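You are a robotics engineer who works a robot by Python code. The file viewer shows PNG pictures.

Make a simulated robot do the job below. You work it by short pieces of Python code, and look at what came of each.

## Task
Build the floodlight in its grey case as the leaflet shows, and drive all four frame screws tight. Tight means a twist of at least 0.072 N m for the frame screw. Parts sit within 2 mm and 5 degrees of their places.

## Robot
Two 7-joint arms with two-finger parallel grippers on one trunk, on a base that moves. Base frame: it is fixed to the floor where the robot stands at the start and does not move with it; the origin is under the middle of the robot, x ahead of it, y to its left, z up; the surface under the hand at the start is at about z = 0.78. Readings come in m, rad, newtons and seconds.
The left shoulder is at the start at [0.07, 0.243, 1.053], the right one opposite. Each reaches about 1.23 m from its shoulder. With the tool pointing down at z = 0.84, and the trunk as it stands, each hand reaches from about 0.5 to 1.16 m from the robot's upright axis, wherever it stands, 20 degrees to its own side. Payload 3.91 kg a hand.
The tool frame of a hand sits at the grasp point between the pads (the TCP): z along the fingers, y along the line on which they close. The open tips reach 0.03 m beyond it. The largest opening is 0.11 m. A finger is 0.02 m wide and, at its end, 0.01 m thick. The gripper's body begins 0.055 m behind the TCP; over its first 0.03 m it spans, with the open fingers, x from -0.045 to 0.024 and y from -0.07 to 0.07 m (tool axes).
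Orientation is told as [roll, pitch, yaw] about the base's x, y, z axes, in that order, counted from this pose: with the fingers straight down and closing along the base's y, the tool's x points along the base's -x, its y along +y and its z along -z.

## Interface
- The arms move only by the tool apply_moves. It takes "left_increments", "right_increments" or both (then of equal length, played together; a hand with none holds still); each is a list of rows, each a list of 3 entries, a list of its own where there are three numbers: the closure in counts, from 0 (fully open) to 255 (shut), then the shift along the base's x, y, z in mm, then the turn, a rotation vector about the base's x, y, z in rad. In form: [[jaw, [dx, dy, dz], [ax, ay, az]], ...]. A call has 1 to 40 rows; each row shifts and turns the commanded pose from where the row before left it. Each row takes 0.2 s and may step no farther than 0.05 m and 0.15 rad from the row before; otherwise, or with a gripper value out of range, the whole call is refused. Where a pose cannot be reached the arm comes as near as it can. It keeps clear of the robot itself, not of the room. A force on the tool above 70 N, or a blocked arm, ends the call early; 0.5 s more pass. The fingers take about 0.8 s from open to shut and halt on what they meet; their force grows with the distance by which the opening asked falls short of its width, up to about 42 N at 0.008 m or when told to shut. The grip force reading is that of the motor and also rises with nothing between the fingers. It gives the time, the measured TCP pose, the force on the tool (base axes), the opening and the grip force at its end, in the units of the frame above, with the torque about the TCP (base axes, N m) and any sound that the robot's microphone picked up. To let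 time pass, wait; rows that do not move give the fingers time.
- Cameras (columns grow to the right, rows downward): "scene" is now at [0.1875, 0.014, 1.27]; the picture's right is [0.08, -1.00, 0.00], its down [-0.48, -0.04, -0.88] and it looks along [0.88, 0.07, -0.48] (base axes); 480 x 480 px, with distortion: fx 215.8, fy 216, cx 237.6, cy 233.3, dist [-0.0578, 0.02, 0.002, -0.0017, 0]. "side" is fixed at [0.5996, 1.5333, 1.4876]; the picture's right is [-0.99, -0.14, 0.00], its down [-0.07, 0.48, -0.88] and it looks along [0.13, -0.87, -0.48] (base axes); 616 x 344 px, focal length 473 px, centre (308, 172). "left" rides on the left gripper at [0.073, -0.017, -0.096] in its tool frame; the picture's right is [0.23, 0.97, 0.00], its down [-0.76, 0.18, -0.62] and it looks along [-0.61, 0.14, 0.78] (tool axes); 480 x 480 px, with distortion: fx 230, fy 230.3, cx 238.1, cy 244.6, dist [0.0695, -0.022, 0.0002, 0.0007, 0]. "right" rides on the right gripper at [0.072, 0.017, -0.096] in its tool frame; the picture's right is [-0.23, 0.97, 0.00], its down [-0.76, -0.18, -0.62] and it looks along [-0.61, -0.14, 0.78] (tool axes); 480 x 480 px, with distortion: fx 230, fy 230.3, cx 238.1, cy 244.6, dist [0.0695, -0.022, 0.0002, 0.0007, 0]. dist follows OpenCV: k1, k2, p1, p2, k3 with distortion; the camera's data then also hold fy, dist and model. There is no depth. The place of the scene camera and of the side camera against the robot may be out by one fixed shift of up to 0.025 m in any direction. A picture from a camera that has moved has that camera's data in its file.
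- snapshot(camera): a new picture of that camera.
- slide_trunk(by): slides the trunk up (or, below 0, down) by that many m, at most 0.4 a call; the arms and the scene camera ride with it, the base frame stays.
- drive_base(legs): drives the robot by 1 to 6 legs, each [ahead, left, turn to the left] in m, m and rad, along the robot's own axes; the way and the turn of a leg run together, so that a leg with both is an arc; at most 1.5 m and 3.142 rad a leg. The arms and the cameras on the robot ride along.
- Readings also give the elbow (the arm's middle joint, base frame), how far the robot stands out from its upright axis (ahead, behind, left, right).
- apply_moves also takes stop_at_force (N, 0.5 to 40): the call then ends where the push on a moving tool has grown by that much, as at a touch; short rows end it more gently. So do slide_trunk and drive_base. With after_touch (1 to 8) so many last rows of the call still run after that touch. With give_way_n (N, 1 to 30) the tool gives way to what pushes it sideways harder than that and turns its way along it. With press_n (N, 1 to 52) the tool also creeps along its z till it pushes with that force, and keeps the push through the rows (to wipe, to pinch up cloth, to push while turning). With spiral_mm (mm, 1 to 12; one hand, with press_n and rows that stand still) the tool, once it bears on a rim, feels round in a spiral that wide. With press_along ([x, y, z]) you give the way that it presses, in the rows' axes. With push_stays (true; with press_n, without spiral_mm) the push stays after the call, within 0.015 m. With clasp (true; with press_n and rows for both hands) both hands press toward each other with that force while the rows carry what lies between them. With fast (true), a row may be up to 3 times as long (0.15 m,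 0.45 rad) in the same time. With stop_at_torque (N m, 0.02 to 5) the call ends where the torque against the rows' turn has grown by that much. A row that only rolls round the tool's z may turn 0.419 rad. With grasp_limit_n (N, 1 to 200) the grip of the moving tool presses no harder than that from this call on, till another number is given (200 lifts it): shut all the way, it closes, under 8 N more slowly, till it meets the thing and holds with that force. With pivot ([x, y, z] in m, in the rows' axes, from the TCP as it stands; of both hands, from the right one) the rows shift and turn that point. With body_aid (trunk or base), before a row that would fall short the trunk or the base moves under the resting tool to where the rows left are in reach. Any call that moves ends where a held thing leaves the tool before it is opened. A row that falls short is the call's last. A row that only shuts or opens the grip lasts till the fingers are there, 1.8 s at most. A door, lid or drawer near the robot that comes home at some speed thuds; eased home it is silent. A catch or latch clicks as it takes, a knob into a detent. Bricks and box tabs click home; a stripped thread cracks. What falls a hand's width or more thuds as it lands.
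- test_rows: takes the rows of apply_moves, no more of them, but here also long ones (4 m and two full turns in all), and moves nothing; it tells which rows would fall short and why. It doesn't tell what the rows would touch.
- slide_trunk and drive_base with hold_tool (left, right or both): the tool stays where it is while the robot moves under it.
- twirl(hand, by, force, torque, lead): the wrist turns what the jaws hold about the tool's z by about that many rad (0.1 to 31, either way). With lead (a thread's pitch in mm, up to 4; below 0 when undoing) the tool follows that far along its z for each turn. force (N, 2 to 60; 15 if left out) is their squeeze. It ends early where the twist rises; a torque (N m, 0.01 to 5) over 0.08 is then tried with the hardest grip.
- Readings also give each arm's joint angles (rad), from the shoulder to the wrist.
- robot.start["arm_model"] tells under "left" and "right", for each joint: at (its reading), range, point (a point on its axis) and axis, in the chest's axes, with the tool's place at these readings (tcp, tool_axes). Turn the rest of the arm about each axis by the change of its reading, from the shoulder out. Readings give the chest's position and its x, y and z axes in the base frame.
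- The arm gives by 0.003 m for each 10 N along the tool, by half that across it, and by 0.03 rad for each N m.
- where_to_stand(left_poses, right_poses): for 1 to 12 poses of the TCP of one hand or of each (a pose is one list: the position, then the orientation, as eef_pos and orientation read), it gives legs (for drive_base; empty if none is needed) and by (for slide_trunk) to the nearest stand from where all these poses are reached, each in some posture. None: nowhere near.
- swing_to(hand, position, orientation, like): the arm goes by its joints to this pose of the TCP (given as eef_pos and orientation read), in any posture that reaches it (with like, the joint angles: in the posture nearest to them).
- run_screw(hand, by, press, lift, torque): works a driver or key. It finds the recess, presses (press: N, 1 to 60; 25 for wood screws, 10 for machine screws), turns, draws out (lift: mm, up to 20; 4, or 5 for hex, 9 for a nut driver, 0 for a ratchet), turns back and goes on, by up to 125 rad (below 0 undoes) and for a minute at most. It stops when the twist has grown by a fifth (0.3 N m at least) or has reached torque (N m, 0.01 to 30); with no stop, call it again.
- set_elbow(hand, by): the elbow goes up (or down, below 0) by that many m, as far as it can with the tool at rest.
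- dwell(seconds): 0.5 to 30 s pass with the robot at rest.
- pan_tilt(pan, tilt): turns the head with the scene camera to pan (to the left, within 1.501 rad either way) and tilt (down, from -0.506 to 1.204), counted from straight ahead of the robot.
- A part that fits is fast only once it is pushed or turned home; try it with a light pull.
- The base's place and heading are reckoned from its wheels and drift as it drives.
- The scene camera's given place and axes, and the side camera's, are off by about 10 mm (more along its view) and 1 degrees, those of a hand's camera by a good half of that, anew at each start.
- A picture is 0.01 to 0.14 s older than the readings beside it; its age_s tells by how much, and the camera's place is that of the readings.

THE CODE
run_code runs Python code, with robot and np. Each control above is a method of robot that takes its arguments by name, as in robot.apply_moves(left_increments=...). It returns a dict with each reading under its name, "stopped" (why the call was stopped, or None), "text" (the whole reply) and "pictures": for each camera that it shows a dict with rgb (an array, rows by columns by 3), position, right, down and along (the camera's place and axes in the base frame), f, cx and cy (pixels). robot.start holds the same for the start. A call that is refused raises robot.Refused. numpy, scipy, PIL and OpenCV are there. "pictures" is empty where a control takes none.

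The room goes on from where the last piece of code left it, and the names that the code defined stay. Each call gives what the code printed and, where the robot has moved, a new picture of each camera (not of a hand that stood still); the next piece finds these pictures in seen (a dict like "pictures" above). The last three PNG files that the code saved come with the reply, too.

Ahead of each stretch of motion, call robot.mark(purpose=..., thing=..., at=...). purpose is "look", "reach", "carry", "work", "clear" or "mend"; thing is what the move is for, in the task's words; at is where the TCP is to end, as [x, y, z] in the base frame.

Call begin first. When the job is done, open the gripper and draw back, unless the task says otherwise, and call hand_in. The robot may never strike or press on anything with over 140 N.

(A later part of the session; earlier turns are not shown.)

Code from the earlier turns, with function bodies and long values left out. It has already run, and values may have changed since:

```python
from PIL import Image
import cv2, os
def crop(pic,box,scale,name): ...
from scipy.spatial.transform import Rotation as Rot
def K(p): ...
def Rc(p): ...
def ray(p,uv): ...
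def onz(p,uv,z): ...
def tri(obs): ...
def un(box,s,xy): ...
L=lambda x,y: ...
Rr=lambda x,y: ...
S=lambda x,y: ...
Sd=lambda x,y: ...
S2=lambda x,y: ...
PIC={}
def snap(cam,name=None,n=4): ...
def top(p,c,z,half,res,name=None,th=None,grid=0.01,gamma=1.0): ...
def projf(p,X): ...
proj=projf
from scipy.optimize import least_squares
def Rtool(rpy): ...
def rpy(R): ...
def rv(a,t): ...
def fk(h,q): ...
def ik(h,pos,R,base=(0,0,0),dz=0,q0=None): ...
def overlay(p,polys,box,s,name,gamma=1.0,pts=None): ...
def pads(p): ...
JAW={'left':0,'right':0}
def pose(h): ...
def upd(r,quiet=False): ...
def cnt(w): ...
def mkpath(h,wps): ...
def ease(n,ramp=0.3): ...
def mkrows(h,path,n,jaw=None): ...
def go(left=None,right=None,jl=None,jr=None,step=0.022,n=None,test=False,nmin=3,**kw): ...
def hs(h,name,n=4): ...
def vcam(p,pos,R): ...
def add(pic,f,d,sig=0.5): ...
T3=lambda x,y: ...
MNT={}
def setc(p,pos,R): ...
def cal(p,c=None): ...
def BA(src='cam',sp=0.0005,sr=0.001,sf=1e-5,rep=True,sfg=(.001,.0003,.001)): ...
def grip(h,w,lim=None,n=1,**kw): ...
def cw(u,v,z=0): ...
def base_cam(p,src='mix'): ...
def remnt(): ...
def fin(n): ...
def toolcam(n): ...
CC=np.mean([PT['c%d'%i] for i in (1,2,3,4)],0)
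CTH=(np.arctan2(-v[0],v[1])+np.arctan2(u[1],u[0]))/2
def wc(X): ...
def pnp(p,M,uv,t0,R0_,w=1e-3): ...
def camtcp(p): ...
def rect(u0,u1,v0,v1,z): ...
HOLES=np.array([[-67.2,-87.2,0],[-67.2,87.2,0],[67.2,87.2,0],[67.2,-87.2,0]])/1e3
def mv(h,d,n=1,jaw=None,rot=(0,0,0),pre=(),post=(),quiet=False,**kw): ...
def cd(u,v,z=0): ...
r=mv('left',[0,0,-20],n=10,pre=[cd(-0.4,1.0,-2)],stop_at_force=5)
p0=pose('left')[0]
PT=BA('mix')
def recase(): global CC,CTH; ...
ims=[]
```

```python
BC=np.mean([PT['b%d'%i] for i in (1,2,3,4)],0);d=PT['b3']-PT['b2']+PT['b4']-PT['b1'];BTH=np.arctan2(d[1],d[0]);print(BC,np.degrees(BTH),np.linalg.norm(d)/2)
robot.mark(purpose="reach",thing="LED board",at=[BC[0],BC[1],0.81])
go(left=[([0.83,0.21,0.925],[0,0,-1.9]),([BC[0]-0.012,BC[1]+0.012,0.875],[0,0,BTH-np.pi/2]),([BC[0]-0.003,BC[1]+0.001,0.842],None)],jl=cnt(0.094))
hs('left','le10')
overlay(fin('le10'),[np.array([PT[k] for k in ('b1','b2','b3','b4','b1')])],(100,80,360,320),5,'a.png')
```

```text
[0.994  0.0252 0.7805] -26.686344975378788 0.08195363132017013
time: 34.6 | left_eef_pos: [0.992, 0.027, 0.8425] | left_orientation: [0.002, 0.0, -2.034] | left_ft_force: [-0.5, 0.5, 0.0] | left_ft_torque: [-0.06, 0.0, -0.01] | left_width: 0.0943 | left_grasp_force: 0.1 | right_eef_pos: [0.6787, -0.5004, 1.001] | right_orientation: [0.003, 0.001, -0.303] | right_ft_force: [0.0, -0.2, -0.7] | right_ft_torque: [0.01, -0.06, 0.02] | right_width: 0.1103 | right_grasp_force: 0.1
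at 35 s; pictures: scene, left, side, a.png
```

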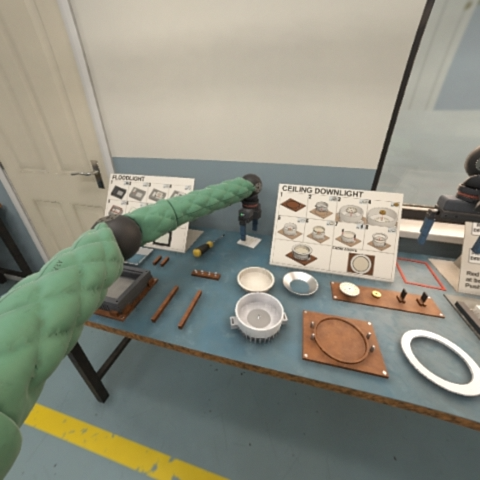

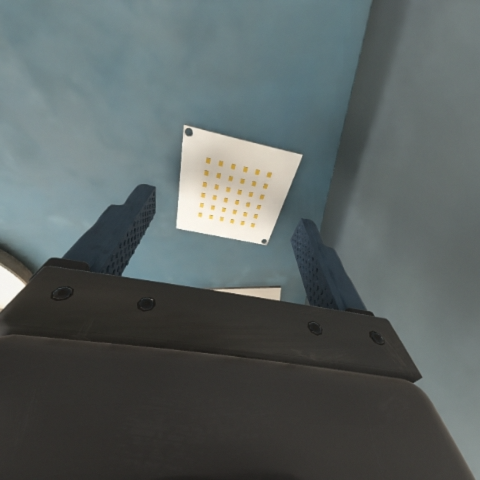

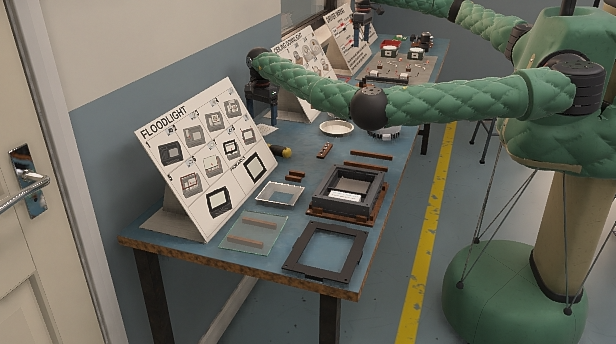

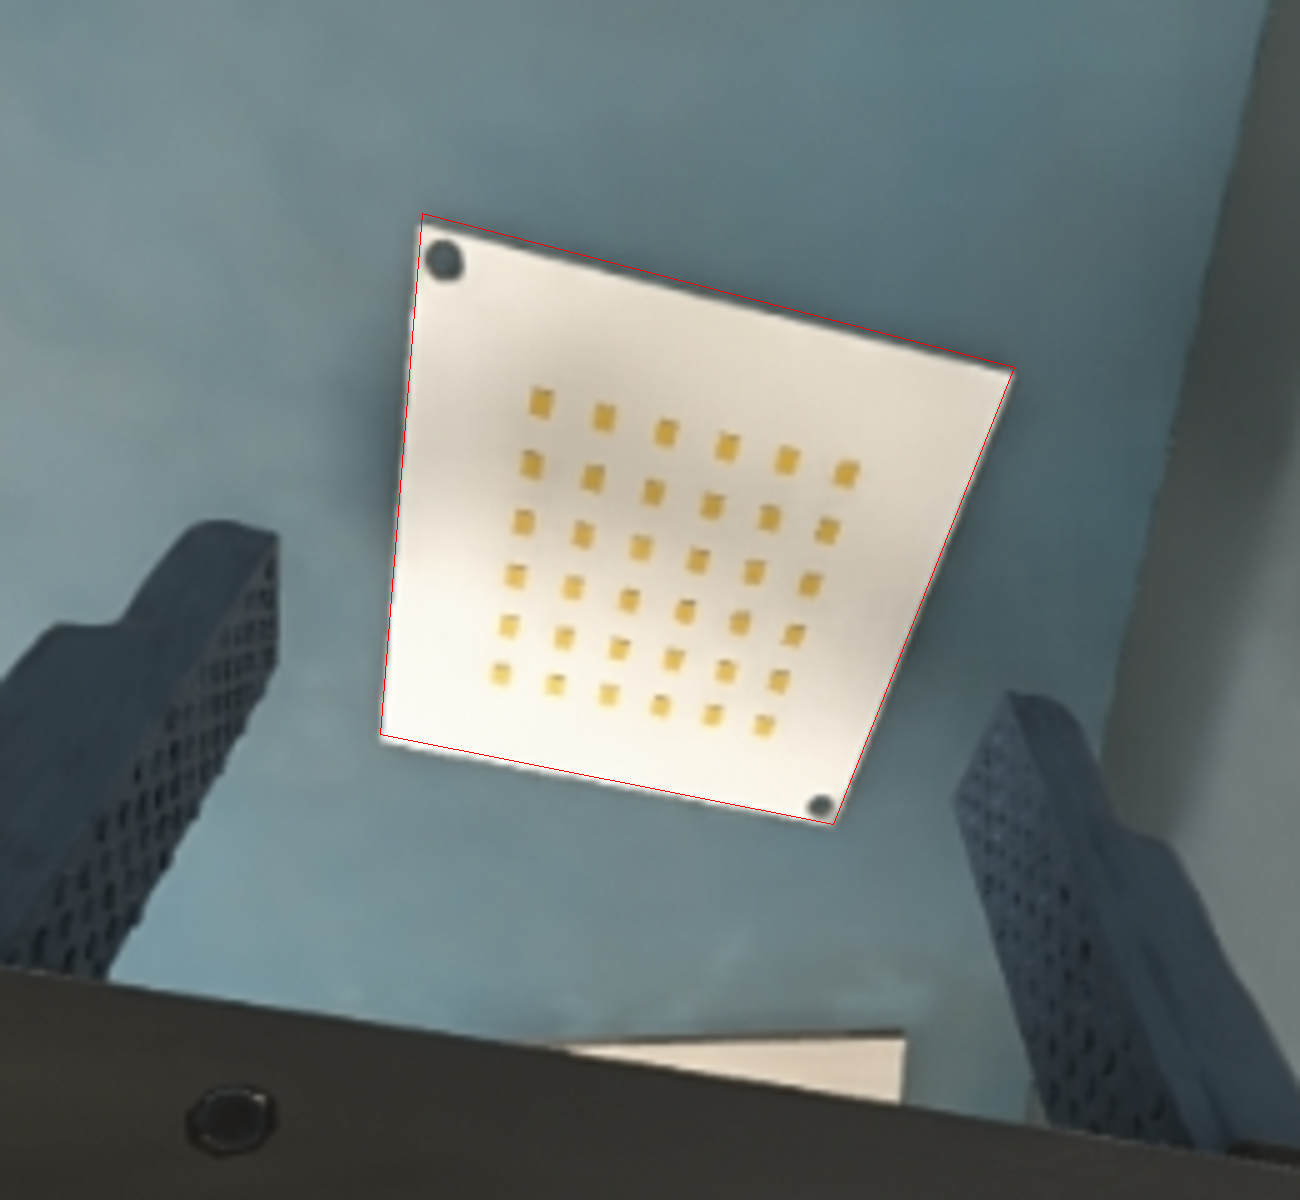

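```python
add('le10',lambda x,y:un((100,80),5,(x,y)),dict(b2=(418,223),b3=(1014,374),b4=(834,826),b1=(381,739)))
go(left=[([BC[0]-0.0004,BC[1]-0.0005,0.816],[0,0,BTH-np.pi/2])],n=4)
r=mv('left',[0,0,-10],n=14,stop_at_force=2.5)
print(r['stopped'])
hs('left','le11')
crop(PIC['le11'],(100,80,380,320),5,'a.png')
```

```text
time: 35.6 | left_eef_pos: [0.9938, 0.0242, 0.8158] | left_orientation: [0.0, 0.0, -2.034] | left_ft_force: [0.0, -0.5, -0.3] | left_ft_torque: [0.0, -0.02, 0.0] | left_width: 0.0943 | left_grasp_force: 0.1 | right_eef_pos: [0.6787, -0.5003, 1.001] | right_orientation: [0.003, 0.001, -0.303] | right_ft_force: [0.7, 0.6, -0.4] | right_ft_torque: [0.02, 0.0, -0.01] | right_width: 0.1103 | right_grasp_force: 0.0
time: 38.1 | left_eef_pos: [0.9922, 0.0271, 0.8114] | left_orientation: [0.0, 0.0, -2.034] | left_ft_force: [0.2, 0.1, -0.4] | left_ft_torque: [-0.01, 0.03, -0.01] | left_width: 0.0943 | left_grasp_force: 0.1 | right_eef_pos: [0.6787, -0.5003, 1.0009] | right_orientation: [0.003, 0.001, -0.303] | right_ft_force: [-0.2, -0.1, -1.0] | right_ft_torque: [-0.01, 0.02, 0.0] | right_width: 0.1103 | right_grasp_force: 0.2 | stopped in row 10 (left hand): the force on the tool changed by as much as was asked; the commanded pose now lies on the row's line, as far along as the tool got
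stopped in row 10 (left hand): the force on the tool changed by as much as was asked; the commanded pose now lies on the row's line, as far along as the tool got
at 38 s; pictures: scene, left, side, a.png
```

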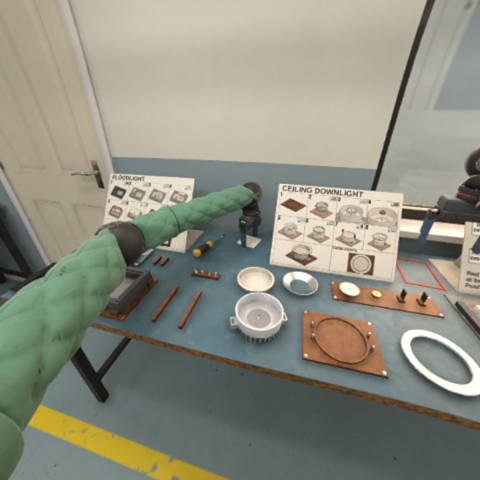

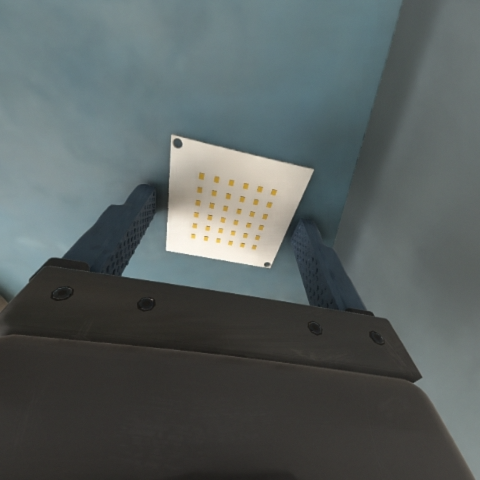

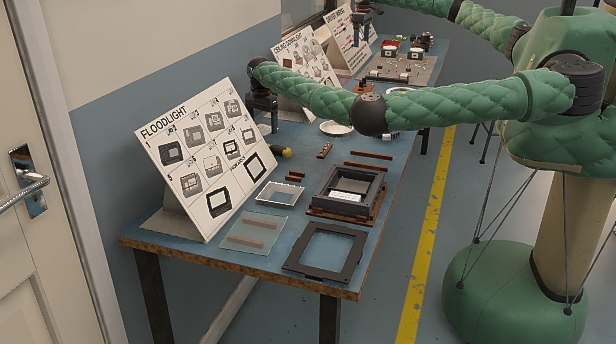

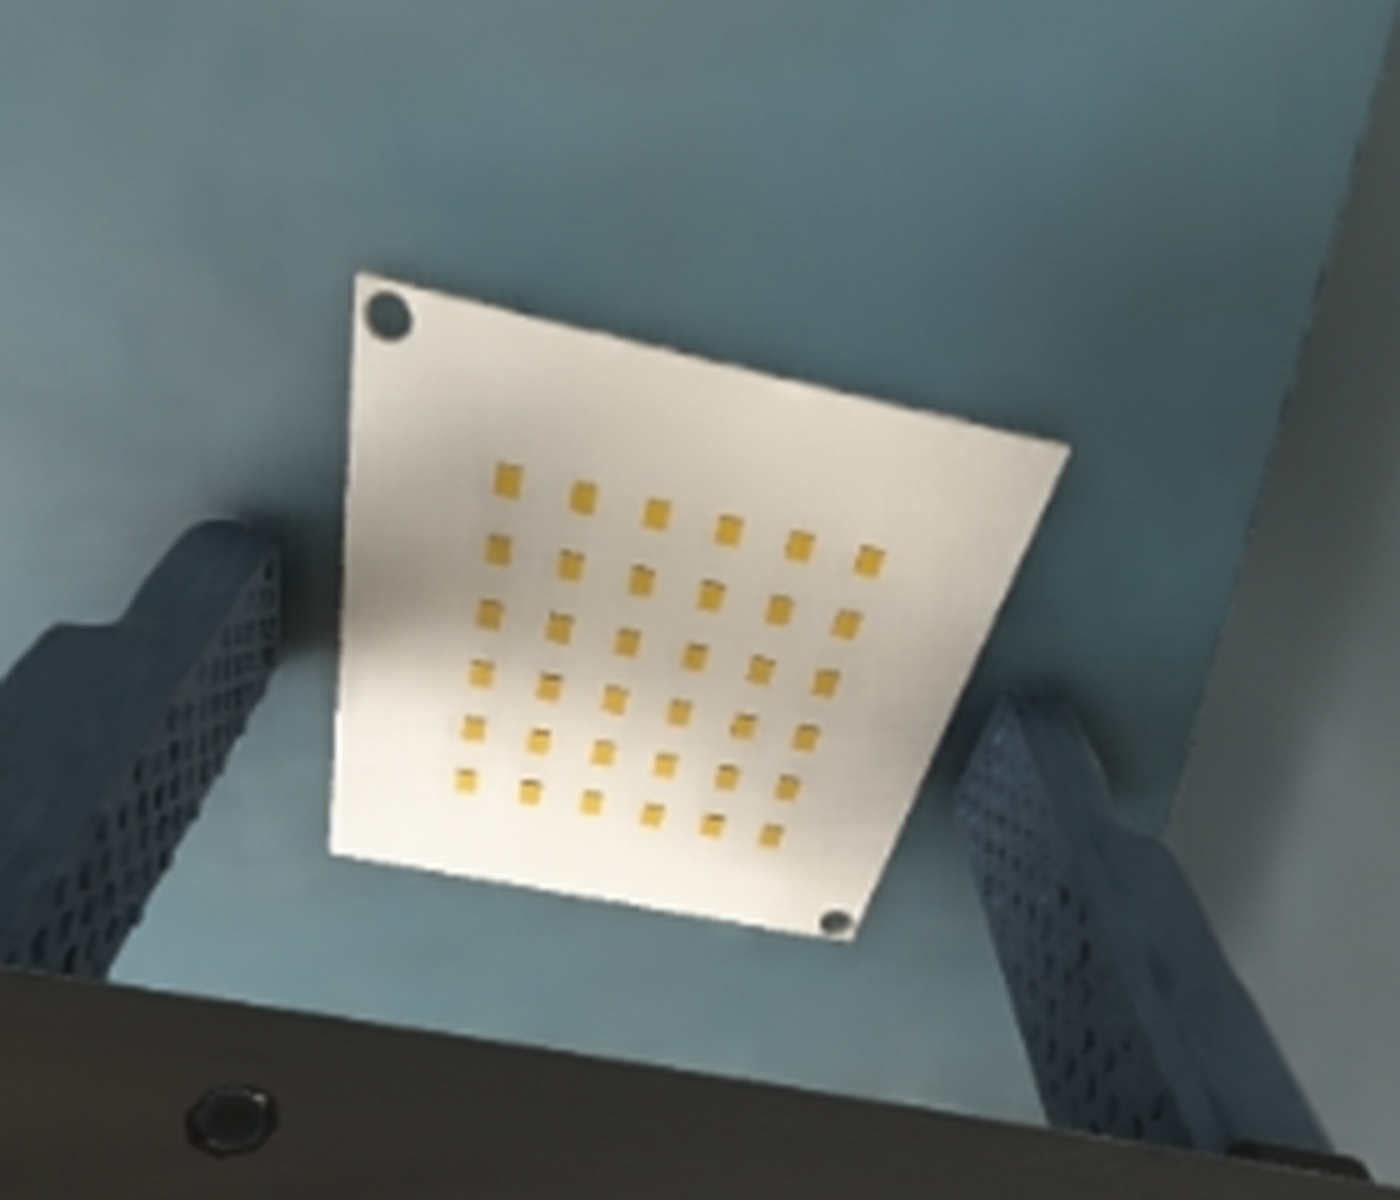

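```python
F=lambda x,y:un((100,80),5,(x,y))
add('le11',F,dict(b2=(357,270),b3=(1072,446),b4=(853,941),b1=(328,853)))
BM=np.array([[.041,-.041,0],[.041,.041,0],[-.041,.041,0],[-.041,-.041,0]])
print(pnp(toolcam('le11'),BM,[F(357,270),F(1072,446),F(853,941),F(328,853)],[0,0,.03],np.eye(3),w=300))
mv('left',[0.8,-0.6,-0.8],post=[[0,0,0]]*2)
grip('left',255,lim=12)
hs('left','le12')
crop(PIC['le12'],(100,80,380,320),5,'a.png')
```

```text
(array([0.0008, 0.0011, 0.0289]), array([[ 1.    ,  0.0015, -0.0002],
       [-0.0015,  1.    , -0.0005],
       [ 0.0002,  0.0005,  1.    ]]), array([ 0.0005, -0.0002, -0.0015]), array([ 0.1, -0.3,  0.3,  0.4, -0.6,  0.3,  0.1, -0.4]))
time: 38.7 | left_eef_pos: [0.9935, 0.0244, 0.8098] | left_orientation: [0.0, 0.0, -2.034] | left_ft_force: [0.2, -0.4, 1.0] | left_mean force: [0.14, 0.23, 1.07] | left_ft_torque: [0.01, 0.07, 0.01] | left_width: 0.0943 | left_grasp_force: 0.1 | right_eef_pos: [0.6787, -0.5004, 1.0009] | right_orientation: [0.003, 0.001, -0.303] | right_ft_force: [-0.6, 0.3, 0.4] | right_mean force: [-0.22, -0.07, -0.08] | right_ft_torque: [0.0, 0.01, 0.01] | right_width: 0.1103 | right_grasp_force: 0.1
time: 40.1 | left_eef_pos: [0.9927, 0.0235, 0.8101] | left_orientation: [0.0, 0.002, -2.034] | left_ft_force: [-0.9, 0.2, 3.0] | left_mean force: [-0.11, 0.41, 1.99] | left_ft_torque: [-0.02, 0.0, -0.01] | left_width: 0.0814 | left_grasp_force: 10.1 | right_eef_pos: [0.6786, -0.5004, 1.001] | right_orientation: [0.003, 0.001, -0.303] | right_ft_force: [-0.2, -0.1, 0.3] | right_mean force: [0.25, 0.11, -0.02] | right_ft_torque: [0.01, 0.0, -0.02] | right_width: 0.1103 | right_grasp_force: 0.1
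at 40 s; pictures: scene, left, side, a.png
```

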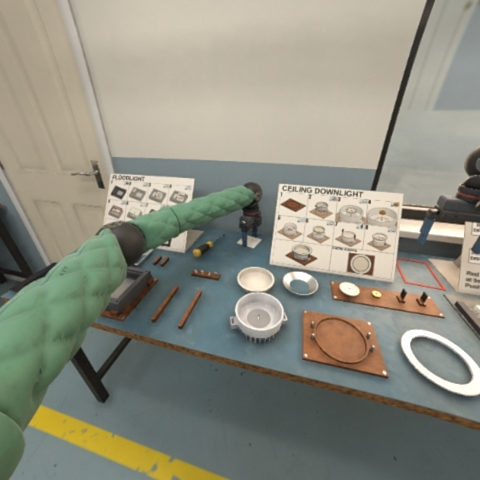

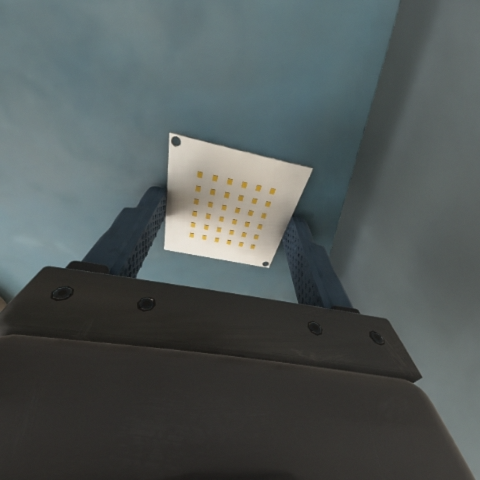

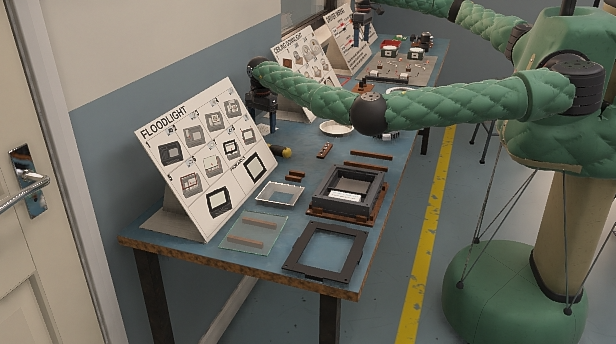

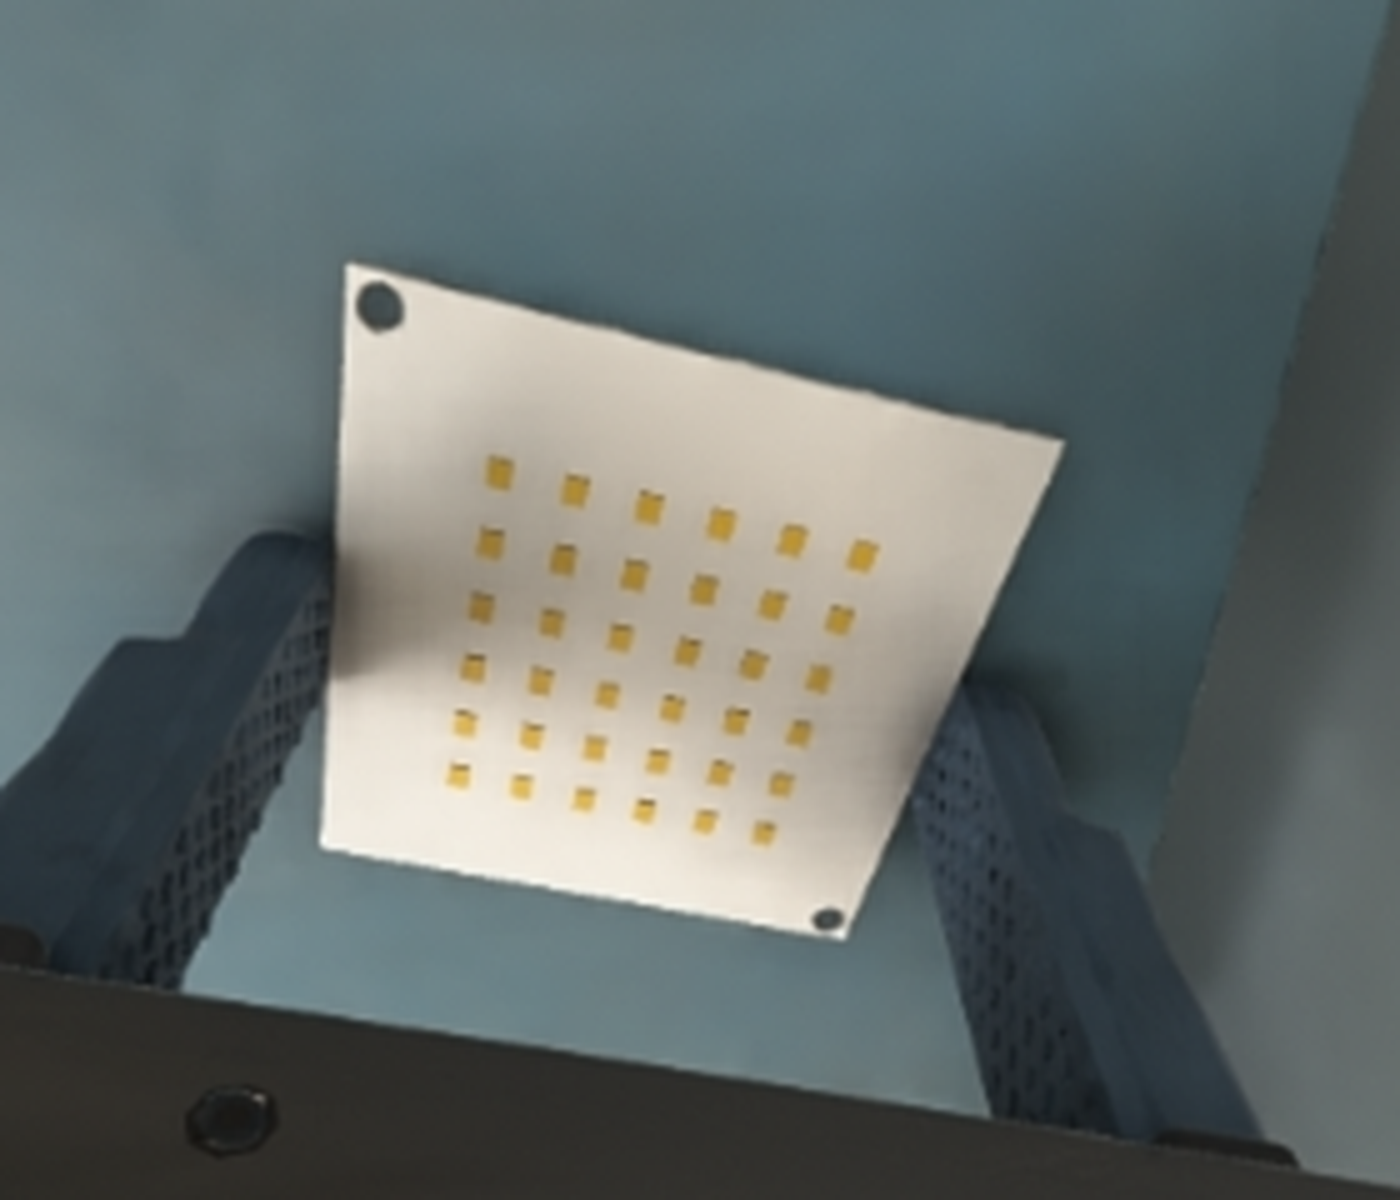

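```python
robot.mark(purpose="carry",thing="LED board",at=cw(0,-0.0265,0.005).tolist())
p0=pose('left')[0]
r=go(left=[(p0+[-0.006,0.003,0.035],None),([0.93,0.085,0.895],[0,0,-1.98]),([0.76,0.29,0.92],[0,0,-1.84]),(cw(0,-0.0265,0.07),[0,0,CTH-np.pi/2])])
hs('left','le13')
crop(PIC['le13'],(0,0,480,330),3,'a.png')
for n,f in (('le9','b.png'),('le0','c.png')): top(fin(n),cw(0,-0.025),CC[2]-0.025,0.05,0.00014,f,th=CTH)
Image.fromarray(np.hstack([np.array(Image.open(n)) for n in ('b.png','c.png')])).save('b.png');os.remove('c.png')
```

```text
time: 46.6 | left_eef_pos: [0.6488, 0.4233, 0.8998] | left_orientation: [-0.001, 0.003, -1.763] | left_ft_force: [1.1, -0.3, -0.9] | left_ft_torque: [0.0, -0.02, 0.01] | left_width: 0.0814 | left_grasp_force: 9.5 | right_eef_pos: [0.6784, -0.5003, 1.0014] | right_orientation: [0.002, 0.001, -0.303] | right_ft_force: [0.5, -0.4, 0.7] | right_ft_torque: [0.0, 0.0, 0.03] | right_width: 0.1103 | right_grasp_force: 0.1
at 47 s; pictures: scene, left, side, a.png, b.png
```

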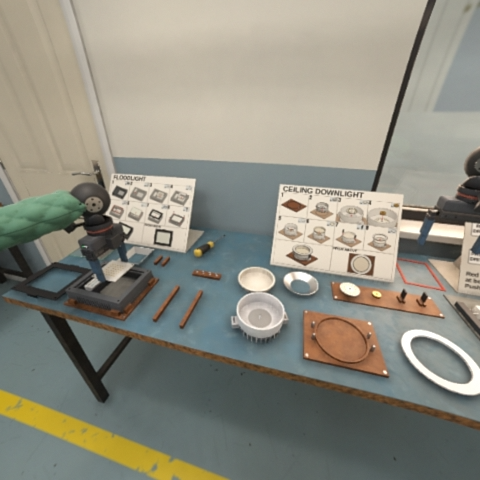

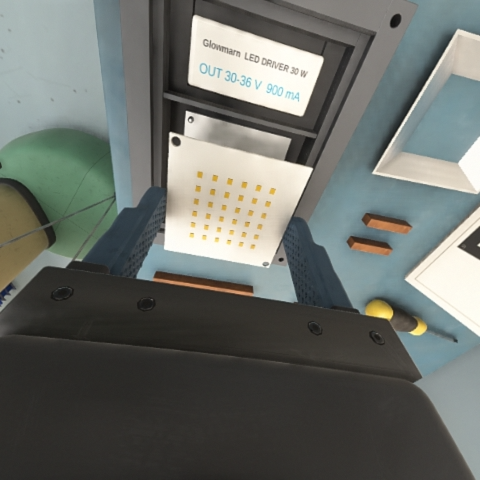

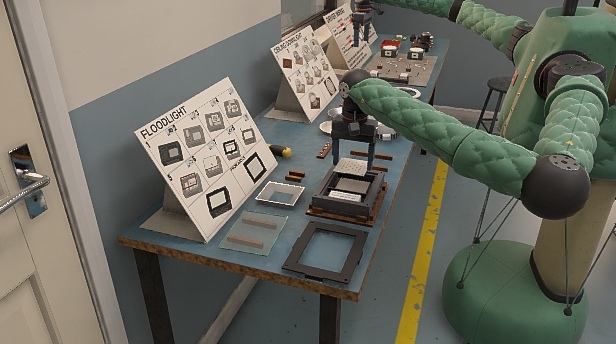

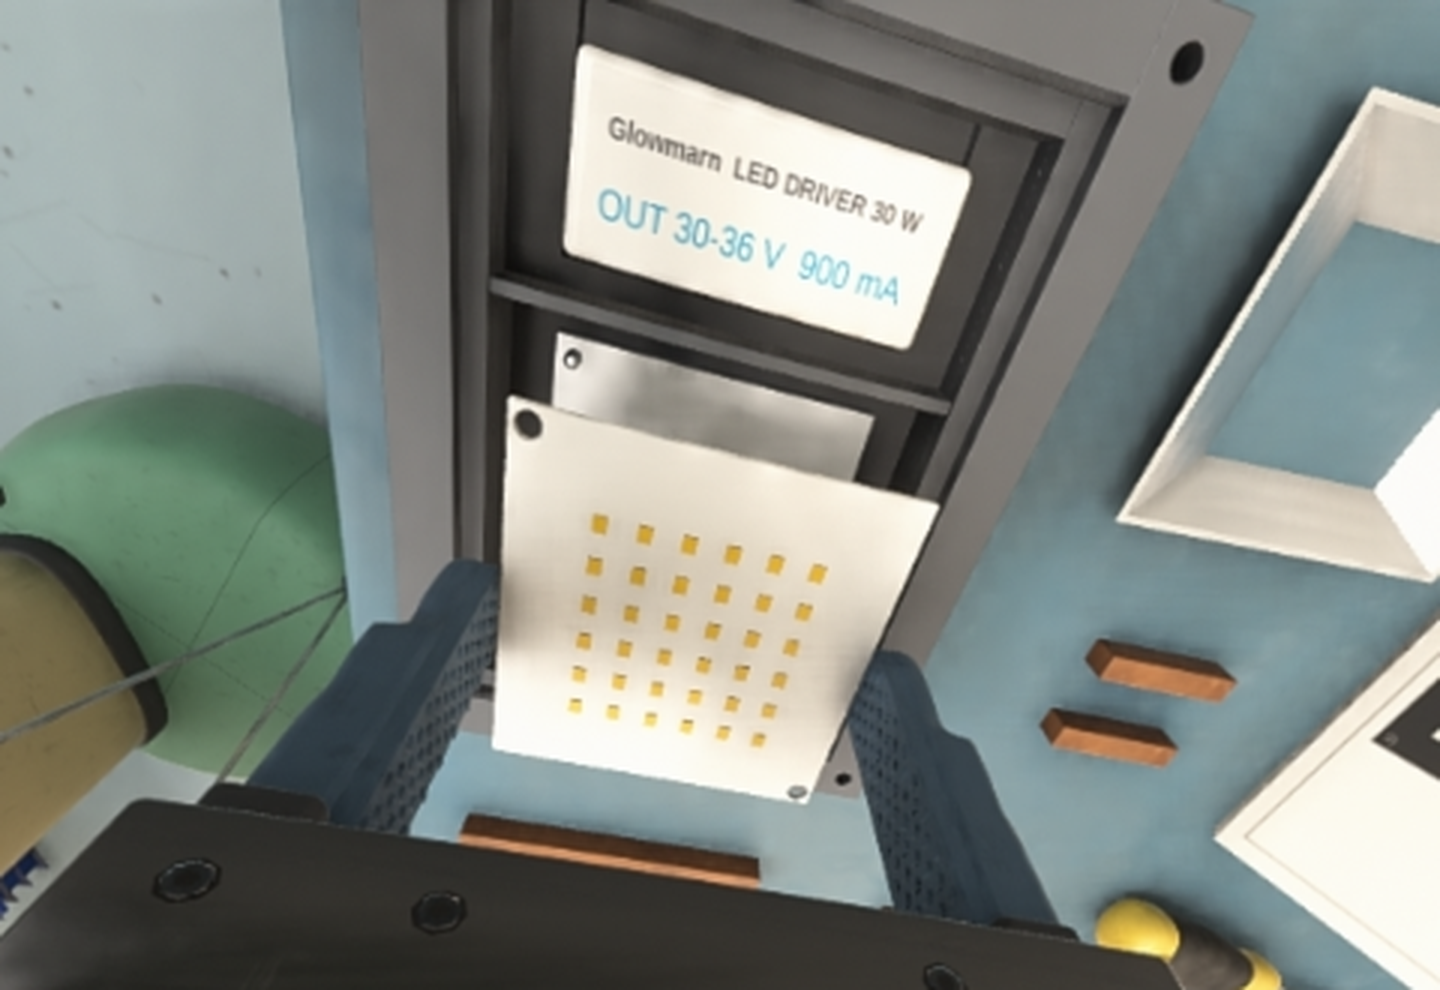

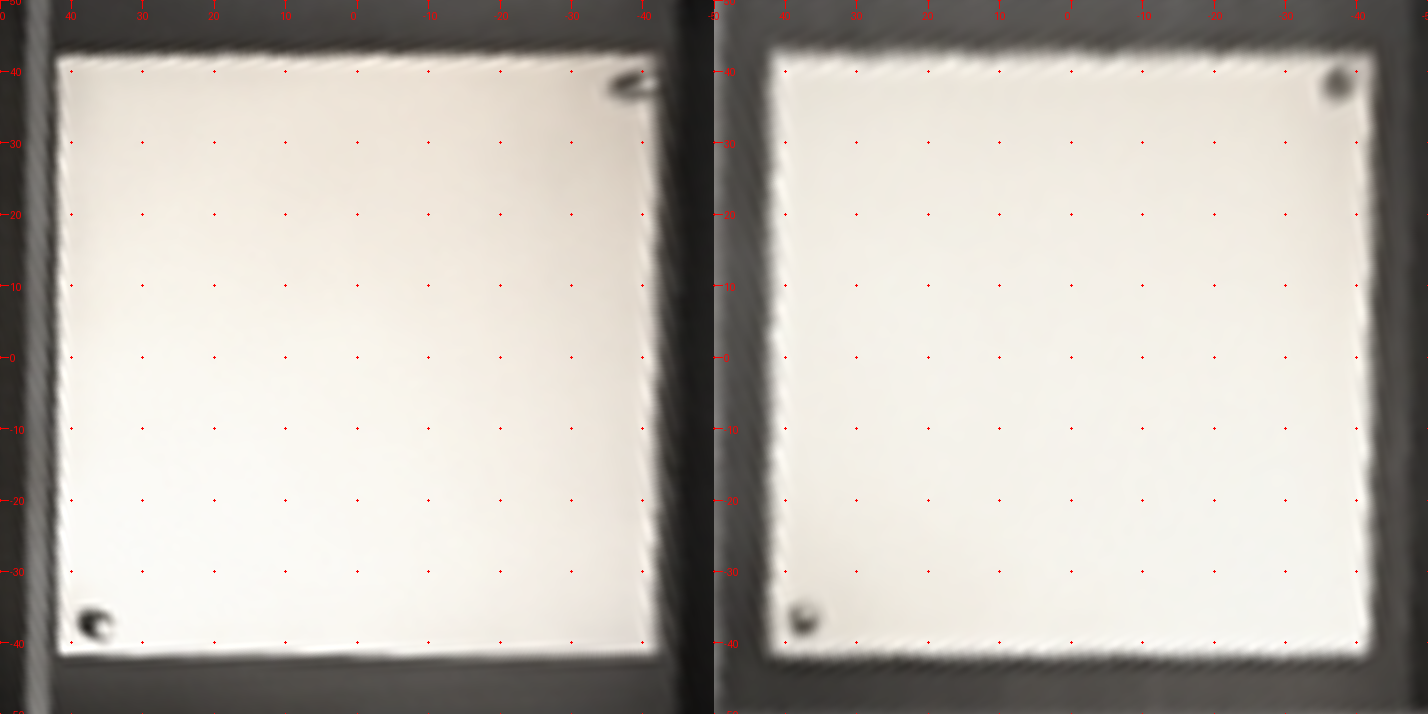

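```python
CM=dict(c1=(-67,-87.1,0),c2=(-67,87.1,0),c3=(67,87.1,0),c4=(67,-87.1,0),rc1=(-60,-80.2,0),rc2=(-60,80.2,0),rc3=(60,80.2,0),rc4=(60,-80.2,0),in1=(-53.8,-74,-5.7),in2=(-53.8,74,-5.7),in3=(53.8,74,-5.7),in4=(53.8,-74,-5.7),p1=(-42,-67,-25),p2=(-42,17,-25),p3=(42,17,-25),p4=(42,-67,-25))
def loc(n,f,d,sp=0.0015,sr=0.0015):
    p=PIC[n];b=base_cam(p);t0,Rt0=camtcp(b);tm,Rm=MNT[p['cam']]
    X=np.array([cw(*(np.array(CM[k])/1e3)) if k in CM else PT[k] for k in d]);uv=np.array([f(*v) for v in d.values()])
    def mk(x):
        R=Rot.from_rotvec(x[3:]).as_matrix()@Rt0;t=t0+x[:3];q=cal(setc(p,t+R@tm,R@Rm));q['tcp']=t;q['R']=R;return q
    s=least_squares(lambda x:np.r_[(proj(mk(x),X)-uv).ravel()/0.3,x[:3]/sp,x[3:]/sr],np.zeros(6),x_scale=0.001)
    print('loc corr',(s.x*1e3).round(2),'res',(s.fun[:-6]*.3).round(1));return mk(s.x)
q=loc('le13',T3,dict(c3=(1186,62),c4=(842,778),rc3=(1128,97),in3=(1063,141),p2=(557,332),p3=(875,417),r1=(1115,519),r2=(1373,87)))
tb,Rb,rvb,res=pnp(toolcam('le13'),BM,[T3(508,395),T3(939,504),T3(807,803),T3(492,748)],[0,0,.03],np.eye(3),w=100);print(tb,rvb,res)
for uv in [(528,424),(797,792)]: print('hole',onz(toolcam('le13'),T3(*uv),tb[2])*1e3)
def held(q,t,R=np.eye(3),ref=-np.pi/2):
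    X=wc(q['tcp']+q['R']@t)*1e3;e=Rot.from_matrix(Rtool([0,0,CTH+ref])@(q['R']@R).T).as_rotvec();print('held at',X.round(2),'turn needed',e);return X,e
X,e=held(q,tb,Rb)
```

```text
loc corr [-0.26 -0.22 -0.28  0.38 -1.33  1.79] res [-0.2 -0.1  0.3  0.4 -0.6  1.8  0.4 -0.7 -0.2 -0.6  0.  -0.6  0.8  0.4 -0.1 -0.7]
[ 0.0014 -0.0001  0.029 ] [ 0.0005 -0.0013 -0.0014] [-0.1  0.1  0.2  0.  -0.2 -0.   0.1 -0.1]
hole [ 38.4901 -37.4711  28.9838]
hole [-36.3615  37.3362  28.9838]
held at [  1.68 -23.78  40.05] turn needed [-0.0016  0.0014  0.0033]
at 47 s; pictures: none, as the robot has not moved
```

```python
def rel(h,wps,e=(0,0,0),**kw):
    p0,Rr0=pose(h);R1=Rot.from_rotvec(e).as_matrix()@Rr0
    return go(**{h:[(p0+np.array(w)/1e3,R1) for w in wps]},**kw)
rel('left',[cd(-1.7,-1.1,-25),cd(-1.7,-1.1,-56)],e,n=8)
hs('left','le14')
print(wc(pose('left')[0])*1e3)
overlay(fin('le14'),[rect(-60,60,-80.2,80.2,0),rect(-53.8,53.8,-74,22.5,-5.7),rect(-42,42,-67,17,-25)],(60,0,420,320),4,'a.png',0.7,pts=[cw(*h) for h in HOLES]+[cw(-.0374,.0124,-.022)])
```

```text
time: 48.6 | left_eef_pos: [0.6458, 0.4238, 0.8419] | left_orientation: [0.0, -0.005, -1.763] | left_ft_force: [-0.1, -0.3, -0.2] | left_ft_torque: [0.0, 0.0, 0.0] | left_width: 0.0814 | left_grasp_force: 10.2 | right_eef_pos: [0.6784, -0.5003, 1.0014] | right_orientation: [0.002, 0.001, -0.303] | right_ft_force: [0.1, 0.5, 0.3] | right_ft_torque: [-0.02, -0.01, 0.0] | right_width: 0.1103 | right_grasp_force: 0.0
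[ -1.2202 -25.2676  11.7141]
at 49 s; pictures: scene, left, side, a.png
```

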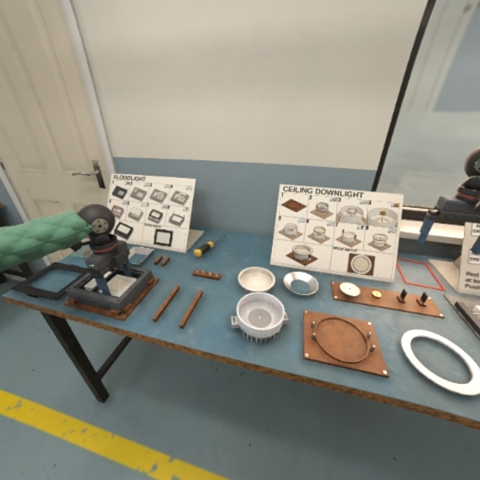

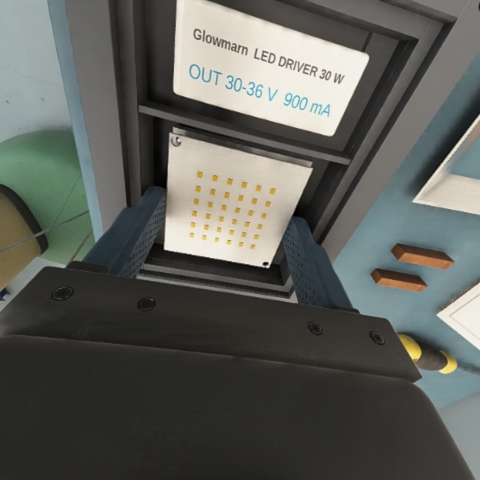

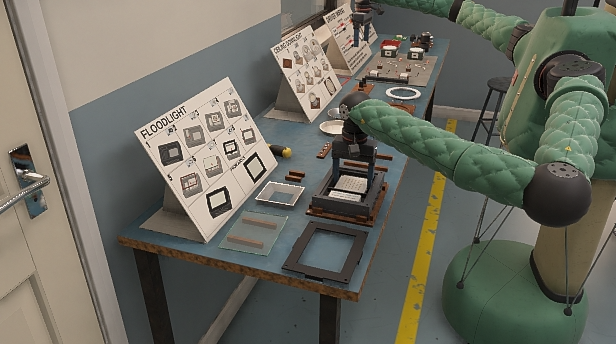

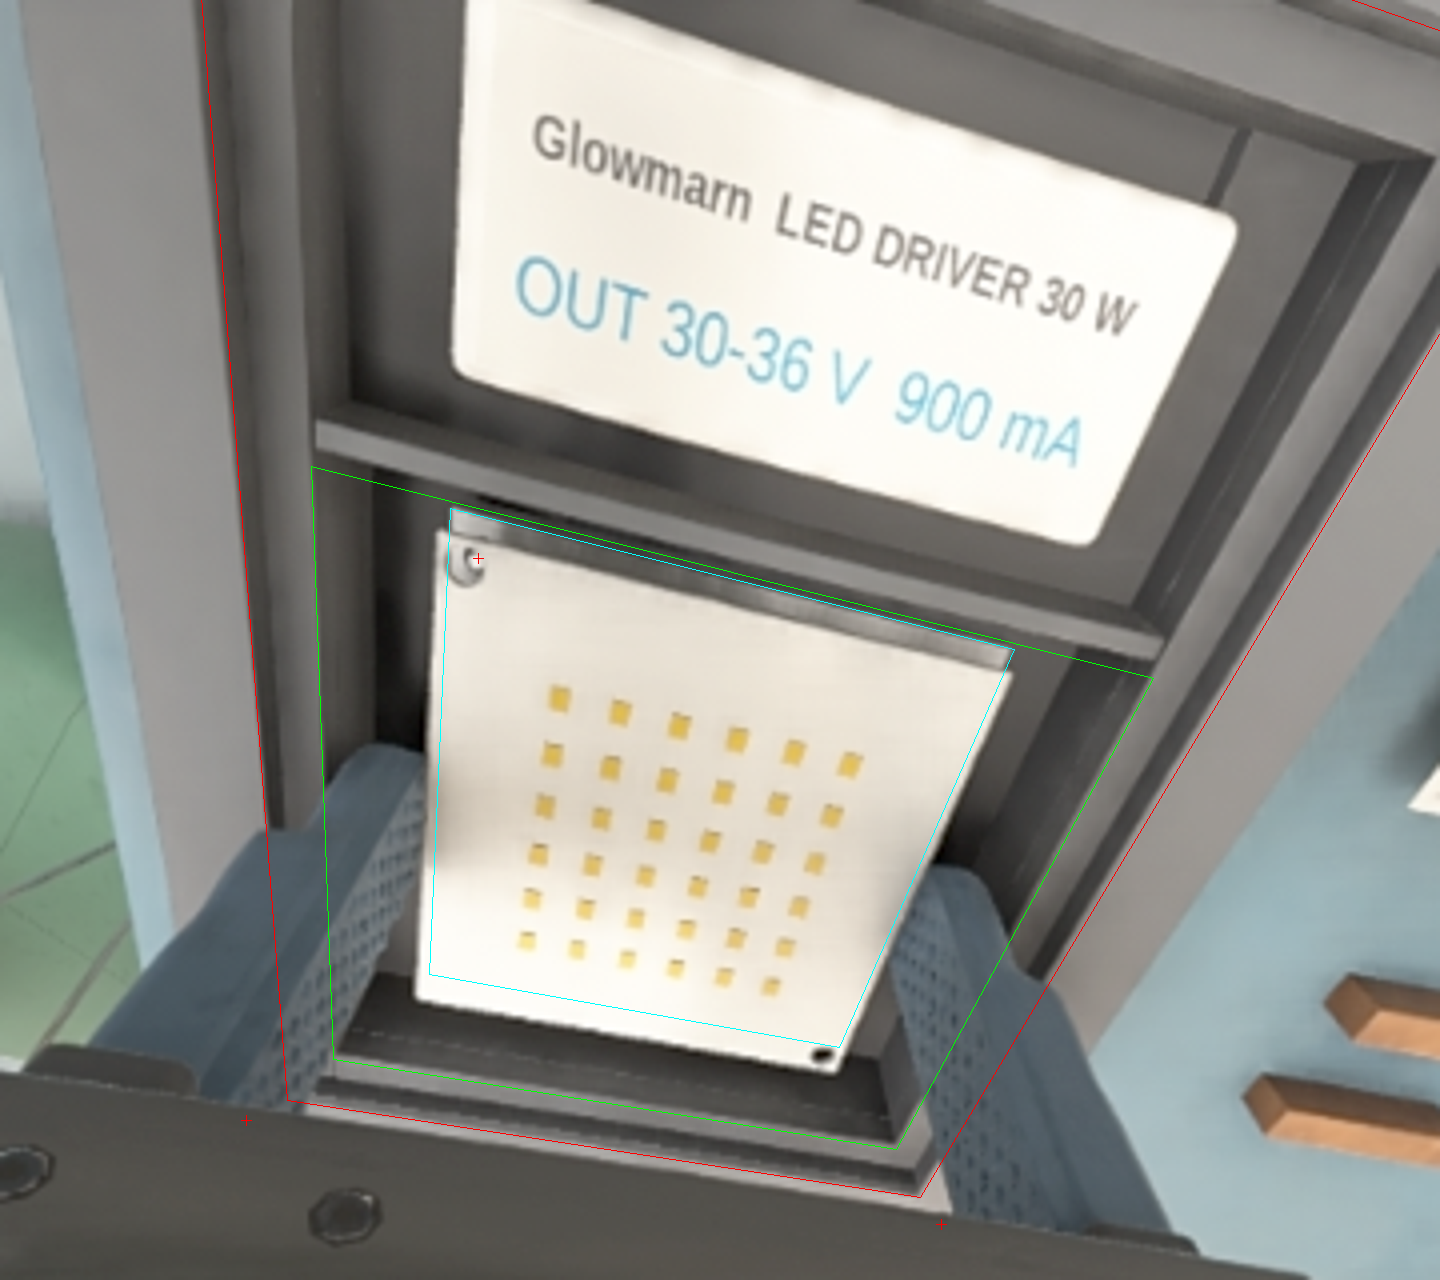

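```python
F=lambda x,y:un((60,0),4,(x,y))
q=loc('le14',F,dict(p2=(450,508),p3=(1011,650),in3=(1434,156),in1=(333,1057),in4=(896,1146),rc4=(918,1193)))
X,e=held(q,tb,Rb)
for s in (1,-1): print(wc(q['tcp']+q['R']@(np.array([.0011+s*.0374,-s*.0374,tb[2]])))*1e3)
```

```text
loc corr [ 0.27  0.07  0.73 -0.22 -0.35 -0.8 ] res [-0.1 -0.1  0.1 -0.5 -0.   0.2  0.2 -0.  -0.3  0.2  0.1  0.3]
held at [ -0.93 -24.61 -16.  ] turn needed [ 0.0066 -0.0002  0.0048]
[-37.9785  12.7248 -16.2473]
[ 36.36   -62.5322 -15.7408]
at 49 s; pictures: none, as the robot has not moved
```

```python
rows=[[255,cd(0.7,-0.1,-1.5).tolist(),(e*0.8).tolist()]]+[[255,[0,0,-1.0],[0,0,0]]]*9
r=upd(robot.apply_moves(left_increments=rows,stop_at_force=2.5))
hs('left','le15')
print(wc(pose('left')[0])*1e3)
overlay(fin('le15'),[],(140,90,360,300),6,'a.png',1.0)
```

```text
time: 50.5 | left_eef_pos: [0.6456, 0.4228, 0.8395] | left_orientation: [-0.004, 0.005, -1.754] | left_ft_force: [-0.5, 1.1, -0.4] | left_ft_torque: [0.01, 0.02, 0.03] | left_width: 0.0814 | left_grasp_force: 9.9 | right_eef_pos: [0.6785, -0.5002, 1.0014] | right_orientation: [0.002, 0.001, -0.303] | right_ft_force: [0.8, -0.4, 0.4] | right_ft_torque: [-0.01, 0.02, 0.0] | right_width: 0.1103 | right_grasp_force: 0.1 | stopped in row 7 (left hand): the force on the tool changed by as much as was asked; the commanded pose now lies on the row's line, as far along as the tool got
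[ -1.2312 -26.2874   9.3141]
at 50 s; pictures: scene, left, side, a.png
```

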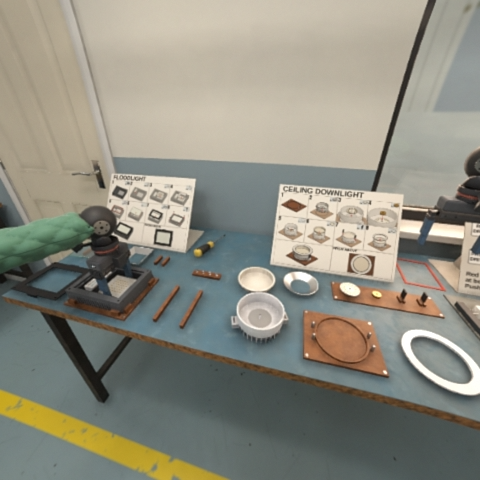

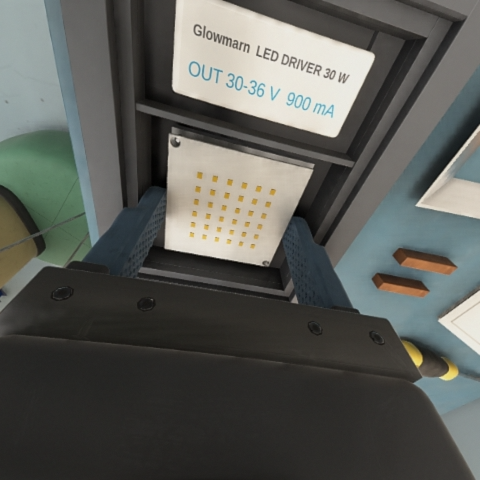

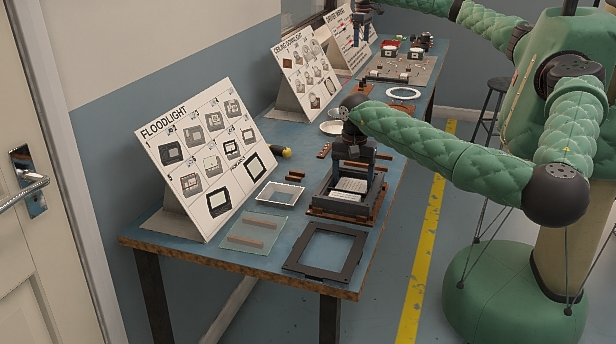

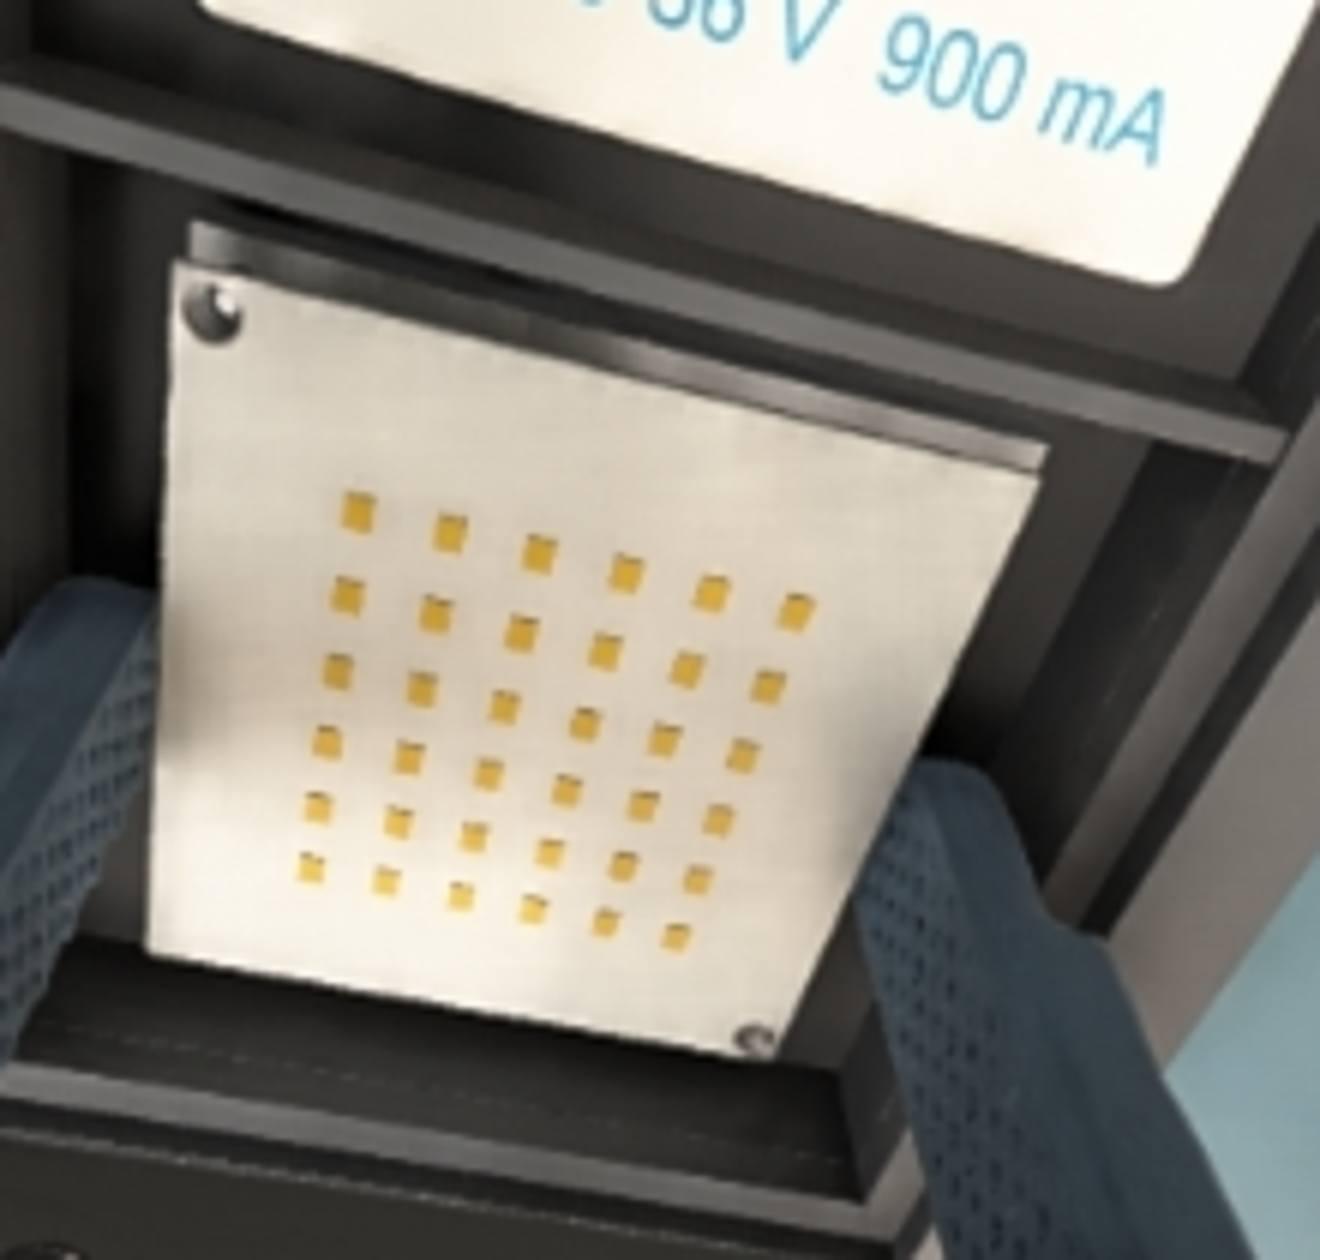

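```python
F=lambda x,y:un((140,90),6,(x,y))
q=loc('le15',F,dict(p2=(189,219),p3=(1051,445),in4=(867,1203),rc4=(901,1272)))
tb,Rb,rvb,res=pnp(toolcam('le15'),BM,[F(172,257),F(1040,477),F(774,1062),F(143,951)],[0,0,.03],np.eye(3),w=30);print(tb,rvb,res)
X,e=held(q,tb,Rb)
for s in (1,-1): print(wc(q['tcp']+q['R']@(tb+Rb@np.array([s*.0374,-s*.0374,0])))*1e3)
print([wc(onz(q,F(*a),CC[2]-0.020))*1e3 for a in [(224,302),(214,312),(758,1040),(753,1040)]])
overlay(q,[rect(-42,42,-67,17,-25)],(160,120,195,155),20,'a.png',1.0,pts=[cw(-.0374,.0124,z) for z in (-.025,-.020)])
overlay(q,[rect(-42,42,-67,17,-25)],(248,246,283,281),20,'b.png',1.0,pts=[cw(.0374,-.0624,z) for z in (-.025,-.020)])
def hcat(ns,out='a.png'):
    ims=[np.array(Image.open(n).convert('RGB')) for n in ns];h=max(i.shape[0] for i in ims)
    for n in ns: os.remove(n)
    Image.fromarray(np.hstack([np.pad(i,((0,h-i.shape[0]),(0,0),(0,0))) for i in ims])).save(out)
hcat(['a.png','b.png'])
```

```text
loc corr [-0.02 -0.25  0.32 -1.06 -0.64 -1.18] res [ 0.4  0.  -0.2 -0.5 -0.3 -0.1 -0.1  0.6]
[ 0.0011 -0.0002  0.0288] [-0.0002  0.0212 -0.0006] [ 0.1 -0.1  0.  -0.2 -0.6  0.2  0.4  0.3]
held at [ -1.   -25.52 -19.4 ] turn needed [-0.0252  0.0028 -0.0025]
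[-38.4871  11.7708 -18.3845]
[ 36.497  -62.817  -20.4178]
[array([-37.8225,  12.2522, -20.    ]), array([-38.6413,  11.1856, -20.    ]), array([ 36.9737, -62.3186, -20.    ]), array([ 36.3361, -62.4756, -20.    ])]
at 50 s; pictures: a.png
```

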